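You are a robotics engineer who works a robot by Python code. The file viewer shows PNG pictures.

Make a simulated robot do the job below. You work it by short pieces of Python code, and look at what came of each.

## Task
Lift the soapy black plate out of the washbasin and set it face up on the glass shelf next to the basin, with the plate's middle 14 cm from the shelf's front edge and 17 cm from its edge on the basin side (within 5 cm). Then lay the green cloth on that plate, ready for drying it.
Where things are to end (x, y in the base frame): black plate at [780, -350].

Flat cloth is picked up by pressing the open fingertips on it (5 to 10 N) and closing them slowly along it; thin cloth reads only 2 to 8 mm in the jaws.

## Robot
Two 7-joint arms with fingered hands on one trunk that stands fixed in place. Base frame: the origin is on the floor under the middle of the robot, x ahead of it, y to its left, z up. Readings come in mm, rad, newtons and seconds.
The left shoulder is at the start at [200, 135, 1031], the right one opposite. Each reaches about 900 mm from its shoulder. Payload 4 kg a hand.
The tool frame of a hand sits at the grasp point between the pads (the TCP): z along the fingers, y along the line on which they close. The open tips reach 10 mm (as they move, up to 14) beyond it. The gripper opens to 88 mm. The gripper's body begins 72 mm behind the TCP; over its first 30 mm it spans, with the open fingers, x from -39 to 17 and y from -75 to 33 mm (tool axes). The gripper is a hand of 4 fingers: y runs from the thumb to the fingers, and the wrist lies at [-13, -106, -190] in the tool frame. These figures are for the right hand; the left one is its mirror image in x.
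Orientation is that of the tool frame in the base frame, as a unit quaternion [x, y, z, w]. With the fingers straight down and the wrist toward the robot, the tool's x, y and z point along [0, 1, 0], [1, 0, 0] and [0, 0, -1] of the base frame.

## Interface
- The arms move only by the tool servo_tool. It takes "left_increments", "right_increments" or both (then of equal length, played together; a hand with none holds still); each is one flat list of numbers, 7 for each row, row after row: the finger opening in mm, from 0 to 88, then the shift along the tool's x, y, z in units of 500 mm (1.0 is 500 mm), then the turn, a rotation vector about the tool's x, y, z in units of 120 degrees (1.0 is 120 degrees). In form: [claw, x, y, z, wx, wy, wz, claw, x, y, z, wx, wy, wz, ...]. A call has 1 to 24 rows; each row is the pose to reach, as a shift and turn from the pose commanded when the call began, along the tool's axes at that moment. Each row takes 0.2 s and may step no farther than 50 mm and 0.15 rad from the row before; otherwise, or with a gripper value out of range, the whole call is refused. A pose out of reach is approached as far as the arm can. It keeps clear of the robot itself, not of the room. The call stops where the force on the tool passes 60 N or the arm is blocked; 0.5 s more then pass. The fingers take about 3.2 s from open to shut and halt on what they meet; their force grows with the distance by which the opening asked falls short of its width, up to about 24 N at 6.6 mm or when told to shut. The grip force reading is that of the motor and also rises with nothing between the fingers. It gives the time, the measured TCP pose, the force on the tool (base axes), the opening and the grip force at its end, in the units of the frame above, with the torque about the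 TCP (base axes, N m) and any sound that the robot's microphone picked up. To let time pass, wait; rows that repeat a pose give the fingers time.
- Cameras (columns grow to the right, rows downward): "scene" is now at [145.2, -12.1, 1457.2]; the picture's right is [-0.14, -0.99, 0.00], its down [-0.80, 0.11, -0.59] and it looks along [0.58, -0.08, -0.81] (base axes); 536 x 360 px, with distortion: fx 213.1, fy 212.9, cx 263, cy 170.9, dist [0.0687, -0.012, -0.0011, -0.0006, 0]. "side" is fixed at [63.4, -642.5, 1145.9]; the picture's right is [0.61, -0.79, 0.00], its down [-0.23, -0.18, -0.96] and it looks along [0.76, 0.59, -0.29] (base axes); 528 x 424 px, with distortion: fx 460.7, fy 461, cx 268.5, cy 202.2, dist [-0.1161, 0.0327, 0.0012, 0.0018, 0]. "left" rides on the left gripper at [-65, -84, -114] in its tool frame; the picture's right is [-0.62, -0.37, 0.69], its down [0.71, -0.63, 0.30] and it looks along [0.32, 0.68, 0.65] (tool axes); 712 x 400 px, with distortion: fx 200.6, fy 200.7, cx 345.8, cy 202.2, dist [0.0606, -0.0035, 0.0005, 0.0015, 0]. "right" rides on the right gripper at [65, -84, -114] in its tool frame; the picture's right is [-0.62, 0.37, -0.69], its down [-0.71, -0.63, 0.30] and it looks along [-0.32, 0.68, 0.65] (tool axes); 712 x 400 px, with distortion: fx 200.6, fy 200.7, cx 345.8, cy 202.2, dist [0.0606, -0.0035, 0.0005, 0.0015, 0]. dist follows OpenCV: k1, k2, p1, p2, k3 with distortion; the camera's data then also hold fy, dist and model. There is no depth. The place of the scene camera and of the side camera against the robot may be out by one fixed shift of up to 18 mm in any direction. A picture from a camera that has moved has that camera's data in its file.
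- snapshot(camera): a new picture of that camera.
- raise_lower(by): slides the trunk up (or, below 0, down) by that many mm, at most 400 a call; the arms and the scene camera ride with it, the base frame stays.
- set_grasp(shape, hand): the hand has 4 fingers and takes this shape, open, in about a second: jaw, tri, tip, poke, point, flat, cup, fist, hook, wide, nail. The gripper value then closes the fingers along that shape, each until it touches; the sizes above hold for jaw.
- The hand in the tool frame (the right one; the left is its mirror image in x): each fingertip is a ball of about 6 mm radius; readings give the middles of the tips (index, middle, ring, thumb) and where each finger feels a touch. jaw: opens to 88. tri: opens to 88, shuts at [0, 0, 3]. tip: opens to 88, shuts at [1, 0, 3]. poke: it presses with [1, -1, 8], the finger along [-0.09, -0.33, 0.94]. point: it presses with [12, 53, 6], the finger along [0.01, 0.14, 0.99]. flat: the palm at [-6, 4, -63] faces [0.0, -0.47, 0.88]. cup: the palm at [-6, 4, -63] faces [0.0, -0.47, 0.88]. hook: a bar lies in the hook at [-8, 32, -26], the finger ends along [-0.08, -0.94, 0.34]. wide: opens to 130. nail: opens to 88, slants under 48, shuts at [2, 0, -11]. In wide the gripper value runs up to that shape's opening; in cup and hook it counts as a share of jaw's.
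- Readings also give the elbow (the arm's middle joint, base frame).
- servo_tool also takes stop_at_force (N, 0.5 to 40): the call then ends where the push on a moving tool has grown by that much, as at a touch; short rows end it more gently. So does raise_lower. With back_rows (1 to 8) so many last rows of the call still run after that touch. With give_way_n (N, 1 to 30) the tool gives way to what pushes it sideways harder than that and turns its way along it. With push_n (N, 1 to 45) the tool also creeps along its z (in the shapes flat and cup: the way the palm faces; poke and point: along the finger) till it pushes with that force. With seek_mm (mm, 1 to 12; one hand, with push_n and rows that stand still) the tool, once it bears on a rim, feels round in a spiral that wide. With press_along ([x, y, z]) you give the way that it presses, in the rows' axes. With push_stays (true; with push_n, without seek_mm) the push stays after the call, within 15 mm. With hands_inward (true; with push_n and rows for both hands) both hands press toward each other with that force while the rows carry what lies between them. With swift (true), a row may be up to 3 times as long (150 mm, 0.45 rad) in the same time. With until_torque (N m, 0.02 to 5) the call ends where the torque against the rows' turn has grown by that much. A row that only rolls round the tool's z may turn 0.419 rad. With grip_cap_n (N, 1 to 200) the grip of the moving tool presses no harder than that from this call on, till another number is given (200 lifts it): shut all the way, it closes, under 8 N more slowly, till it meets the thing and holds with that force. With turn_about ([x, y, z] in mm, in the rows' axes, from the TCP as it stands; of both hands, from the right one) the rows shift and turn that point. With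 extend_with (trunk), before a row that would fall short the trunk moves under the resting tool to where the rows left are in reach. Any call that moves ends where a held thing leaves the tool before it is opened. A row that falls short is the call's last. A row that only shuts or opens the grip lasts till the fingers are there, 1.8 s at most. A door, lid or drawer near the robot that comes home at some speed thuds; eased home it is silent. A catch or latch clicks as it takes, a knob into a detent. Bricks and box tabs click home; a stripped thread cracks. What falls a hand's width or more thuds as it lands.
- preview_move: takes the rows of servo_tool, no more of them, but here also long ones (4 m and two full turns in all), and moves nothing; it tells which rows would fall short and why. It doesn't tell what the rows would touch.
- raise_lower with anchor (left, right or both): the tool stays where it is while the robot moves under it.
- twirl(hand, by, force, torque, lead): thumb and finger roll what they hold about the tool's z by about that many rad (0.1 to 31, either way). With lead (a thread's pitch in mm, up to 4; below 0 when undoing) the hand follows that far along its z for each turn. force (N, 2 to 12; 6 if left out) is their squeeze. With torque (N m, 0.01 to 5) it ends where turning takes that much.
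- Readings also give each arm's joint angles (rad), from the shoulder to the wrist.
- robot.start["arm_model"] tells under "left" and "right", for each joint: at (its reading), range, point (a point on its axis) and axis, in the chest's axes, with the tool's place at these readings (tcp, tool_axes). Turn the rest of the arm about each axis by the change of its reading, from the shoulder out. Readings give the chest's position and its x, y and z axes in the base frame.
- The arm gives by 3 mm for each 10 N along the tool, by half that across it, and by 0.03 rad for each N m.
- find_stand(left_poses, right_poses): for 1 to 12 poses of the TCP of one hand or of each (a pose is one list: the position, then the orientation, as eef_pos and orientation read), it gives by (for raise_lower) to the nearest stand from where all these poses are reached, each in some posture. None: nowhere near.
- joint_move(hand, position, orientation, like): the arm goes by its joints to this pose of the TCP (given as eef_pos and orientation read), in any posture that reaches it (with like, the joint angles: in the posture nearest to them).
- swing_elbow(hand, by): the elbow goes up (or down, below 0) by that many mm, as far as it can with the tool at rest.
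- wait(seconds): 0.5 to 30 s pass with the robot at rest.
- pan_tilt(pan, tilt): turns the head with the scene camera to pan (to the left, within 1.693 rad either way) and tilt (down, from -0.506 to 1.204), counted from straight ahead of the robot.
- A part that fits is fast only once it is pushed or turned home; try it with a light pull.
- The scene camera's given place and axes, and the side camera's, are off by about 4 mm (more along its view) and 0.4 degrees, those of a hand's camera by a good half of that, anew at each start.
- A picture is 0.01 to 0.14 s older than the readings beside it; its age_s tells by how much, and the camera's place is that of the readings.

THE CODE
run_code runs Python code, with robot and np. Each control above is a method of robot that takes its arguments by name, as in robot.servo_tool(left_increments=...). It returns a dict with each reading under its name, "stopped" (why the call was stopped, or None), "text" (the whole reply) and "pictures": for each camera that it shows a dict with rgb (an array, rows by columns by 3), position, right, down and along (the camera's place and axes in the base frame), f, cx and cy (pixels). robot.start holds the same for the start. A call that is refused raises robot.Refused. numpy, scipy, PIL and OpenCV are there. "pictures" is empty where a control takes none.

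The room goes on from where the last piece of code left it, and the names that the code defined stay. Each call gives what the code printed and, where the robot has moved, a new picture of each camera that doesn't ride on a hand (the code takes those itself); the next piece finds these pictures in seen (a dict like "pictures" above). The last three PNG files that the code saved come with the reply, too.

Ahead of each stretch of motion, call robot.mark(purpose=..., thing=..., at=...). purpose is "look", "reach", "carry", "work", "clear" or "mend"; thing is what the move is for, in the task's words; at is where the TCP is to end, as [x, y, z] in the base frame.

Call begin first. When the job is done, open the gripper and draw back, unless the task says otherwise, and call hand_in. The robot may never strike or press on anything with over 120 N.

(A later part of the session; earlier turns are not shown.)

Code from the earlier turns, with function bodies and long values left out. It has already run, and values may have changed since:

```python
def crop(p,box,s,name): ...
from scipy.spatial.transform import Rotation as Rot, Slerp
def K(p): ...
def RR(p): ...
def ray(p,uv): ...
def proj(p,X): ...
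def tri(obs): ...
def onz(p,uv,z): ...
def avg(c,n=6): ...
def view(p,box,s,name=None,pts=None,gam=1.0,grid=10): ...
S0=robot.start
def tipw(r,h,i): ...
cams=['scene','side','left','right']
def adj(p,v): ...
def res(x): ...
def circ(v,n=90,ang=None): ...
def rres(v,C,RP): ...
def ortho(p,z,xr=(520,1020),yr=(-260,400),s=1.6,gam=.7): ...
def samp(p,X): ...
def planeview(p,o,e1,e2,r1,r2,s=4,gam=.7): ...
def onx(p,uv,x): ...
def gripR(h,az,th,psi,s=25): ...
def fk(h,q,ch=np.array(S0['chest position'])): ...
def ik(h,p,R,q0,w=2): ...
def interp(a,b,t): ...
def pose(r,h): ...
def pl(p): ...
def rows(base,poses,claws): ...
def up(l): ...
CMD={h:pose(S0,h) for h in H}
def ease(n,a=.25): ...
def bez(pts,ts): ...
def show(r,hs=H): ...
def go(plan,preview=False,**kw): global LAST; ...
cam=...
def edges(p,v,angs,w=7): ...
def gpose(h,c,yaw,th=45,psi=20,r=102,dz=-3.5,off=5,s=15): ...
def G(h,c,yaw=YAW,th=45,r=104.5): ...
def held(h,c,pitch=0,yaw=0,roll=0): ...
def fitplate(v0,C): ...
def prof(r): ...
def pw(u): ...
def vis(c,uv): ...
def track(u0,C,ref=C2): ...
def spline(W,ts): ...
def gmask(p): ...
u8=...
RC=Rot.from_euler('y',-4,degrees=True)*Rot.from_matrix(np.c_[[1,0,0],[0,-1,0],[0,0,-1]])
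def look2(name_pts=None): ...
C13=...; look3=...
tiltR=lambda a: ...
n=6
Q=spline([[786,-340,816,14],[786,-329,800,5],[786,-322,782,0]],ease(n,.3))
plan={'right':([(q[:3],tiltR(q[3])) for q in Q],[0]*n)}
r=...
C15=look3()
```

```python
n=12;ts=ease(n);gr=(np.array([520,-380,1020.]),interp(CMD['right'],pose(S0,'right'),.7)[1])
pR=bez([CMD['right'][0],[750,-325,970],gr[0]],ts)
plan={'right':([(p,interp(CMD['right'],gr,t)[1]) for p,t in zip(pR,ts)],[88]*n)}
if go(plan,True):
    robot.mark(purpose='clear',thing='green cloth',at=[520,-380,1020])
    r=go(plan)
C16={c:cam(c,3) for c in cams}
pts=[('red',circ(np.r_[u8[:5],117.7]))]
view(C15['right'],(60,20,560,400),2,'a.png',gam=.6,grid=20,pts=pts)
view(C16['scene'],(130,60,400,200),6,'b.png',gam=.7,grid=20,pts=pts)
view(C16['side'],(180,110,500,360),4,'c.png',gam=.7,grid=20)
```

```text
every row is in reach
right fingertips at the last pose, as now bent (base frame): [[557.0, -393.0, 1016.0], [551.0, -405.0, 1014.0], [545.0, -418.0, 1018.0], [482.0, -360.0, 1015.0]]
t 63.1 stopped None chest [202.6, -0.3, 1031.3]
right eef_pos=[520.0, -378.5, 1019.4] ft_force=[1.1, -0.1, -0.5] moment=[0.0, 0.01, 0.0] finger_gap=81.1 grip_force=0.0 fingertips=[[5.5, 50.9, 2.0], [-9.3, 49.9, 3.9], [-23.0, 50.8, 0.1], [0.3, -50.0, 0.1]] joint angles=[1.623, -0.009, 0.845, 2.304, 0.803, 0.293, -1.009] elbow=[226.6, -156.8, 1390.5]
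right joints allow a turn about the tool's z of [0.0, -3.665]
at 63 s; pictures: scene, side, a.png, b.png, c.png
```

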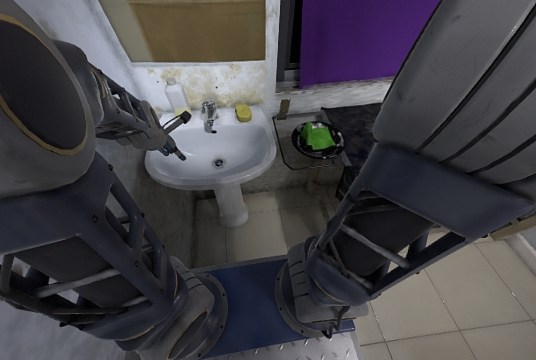

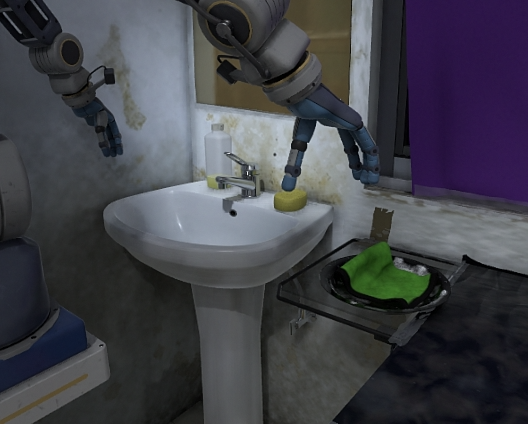

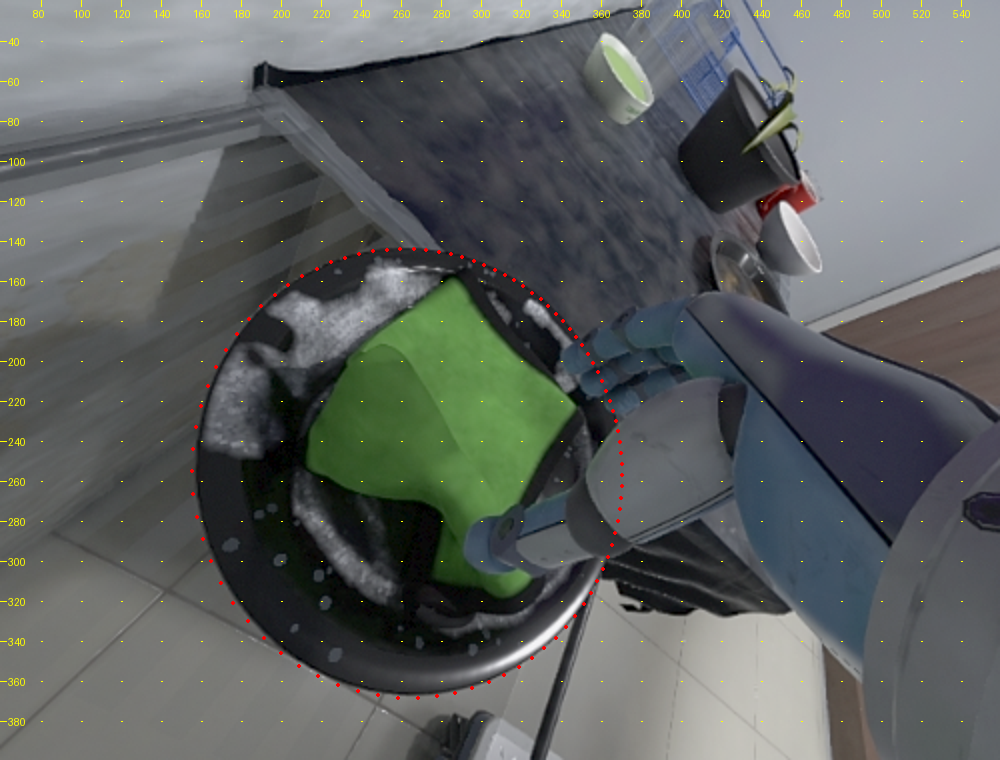

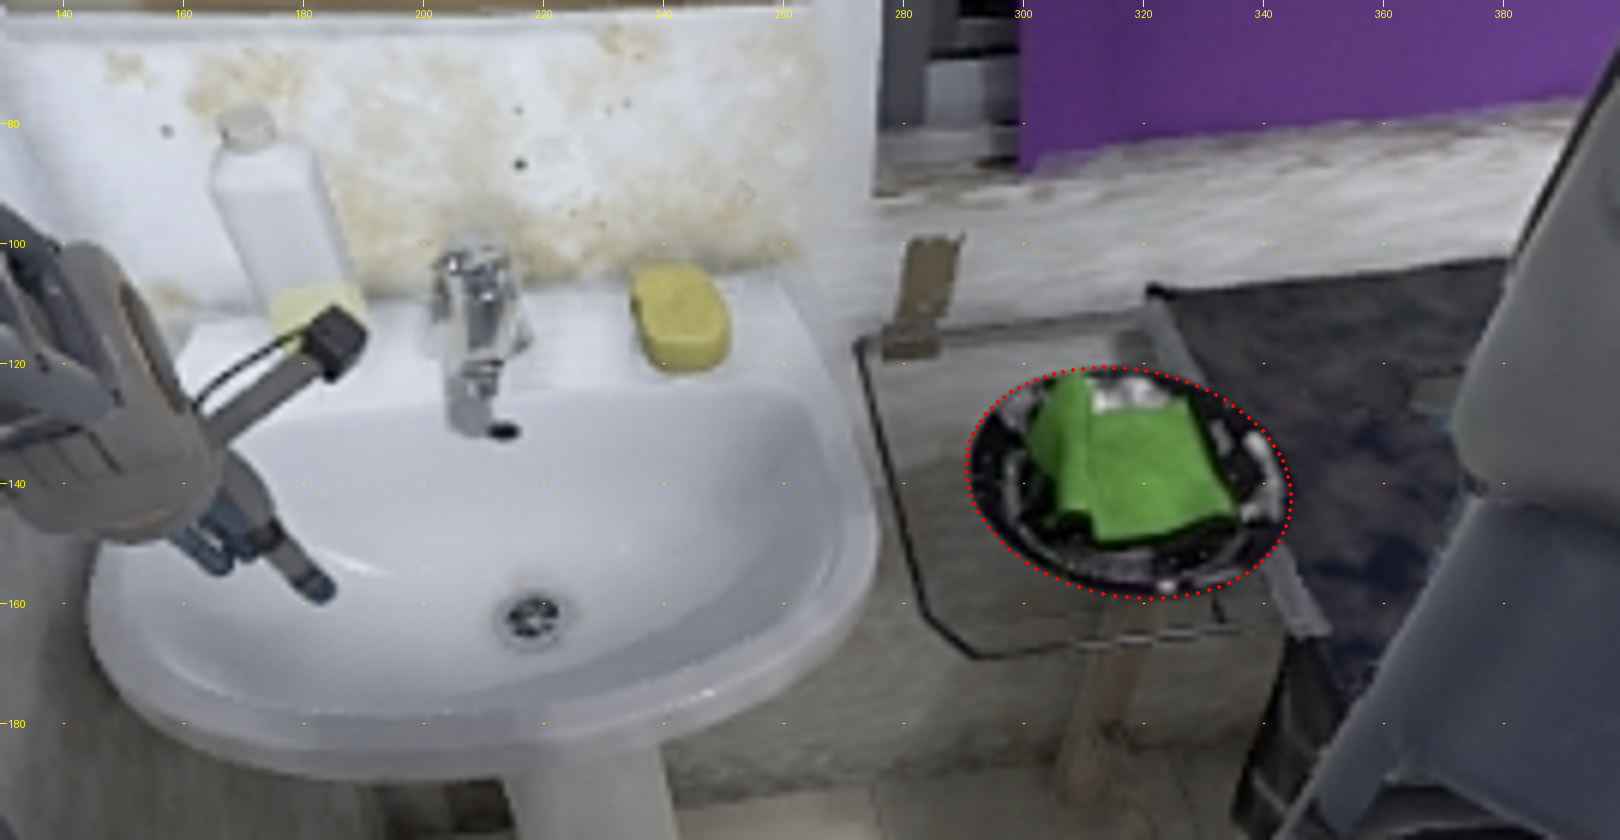

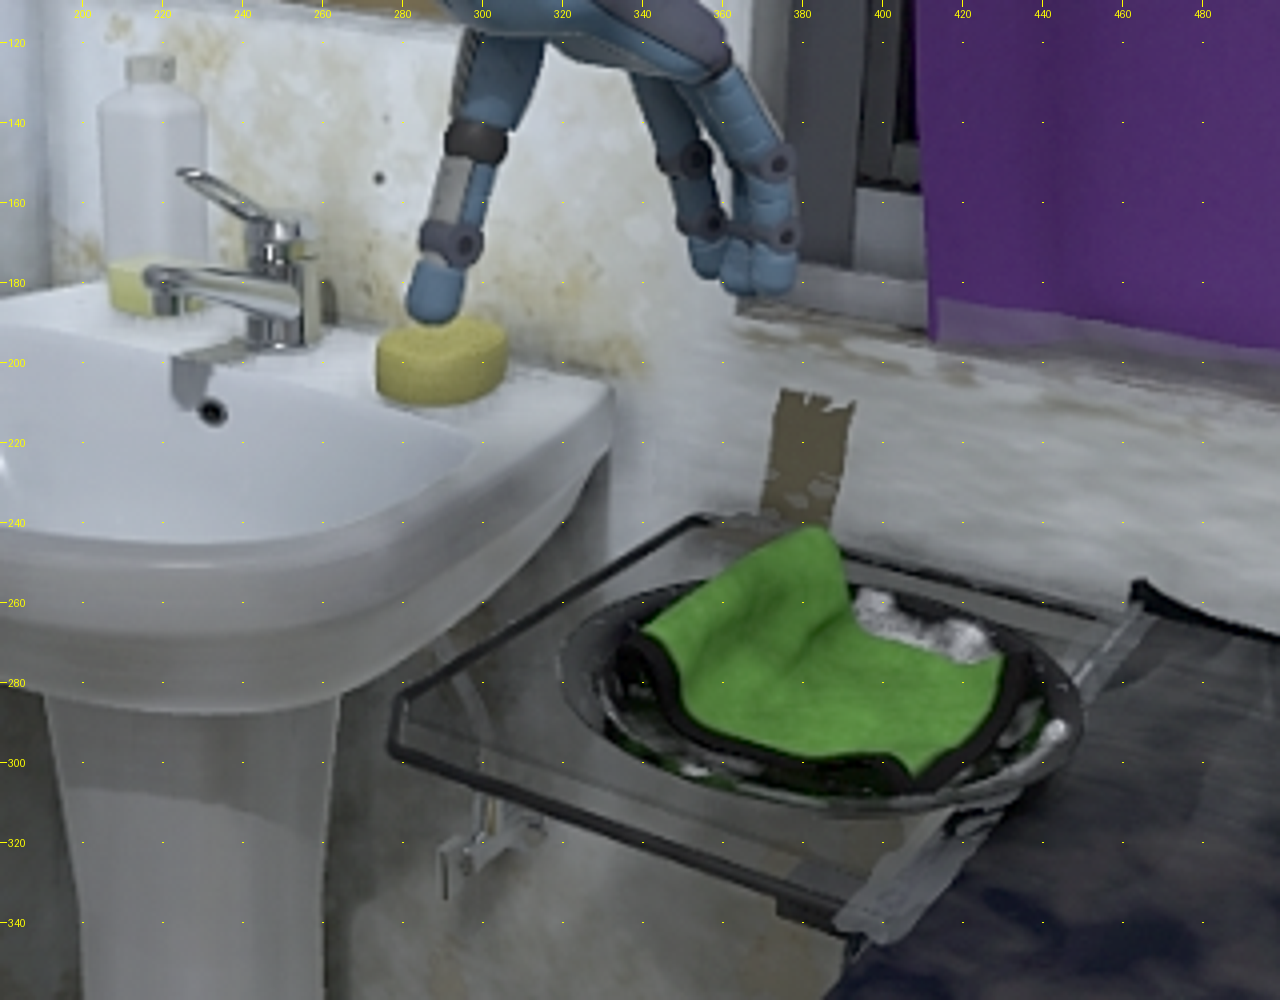

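Request:
hand_in()

```text
Handed in.
```

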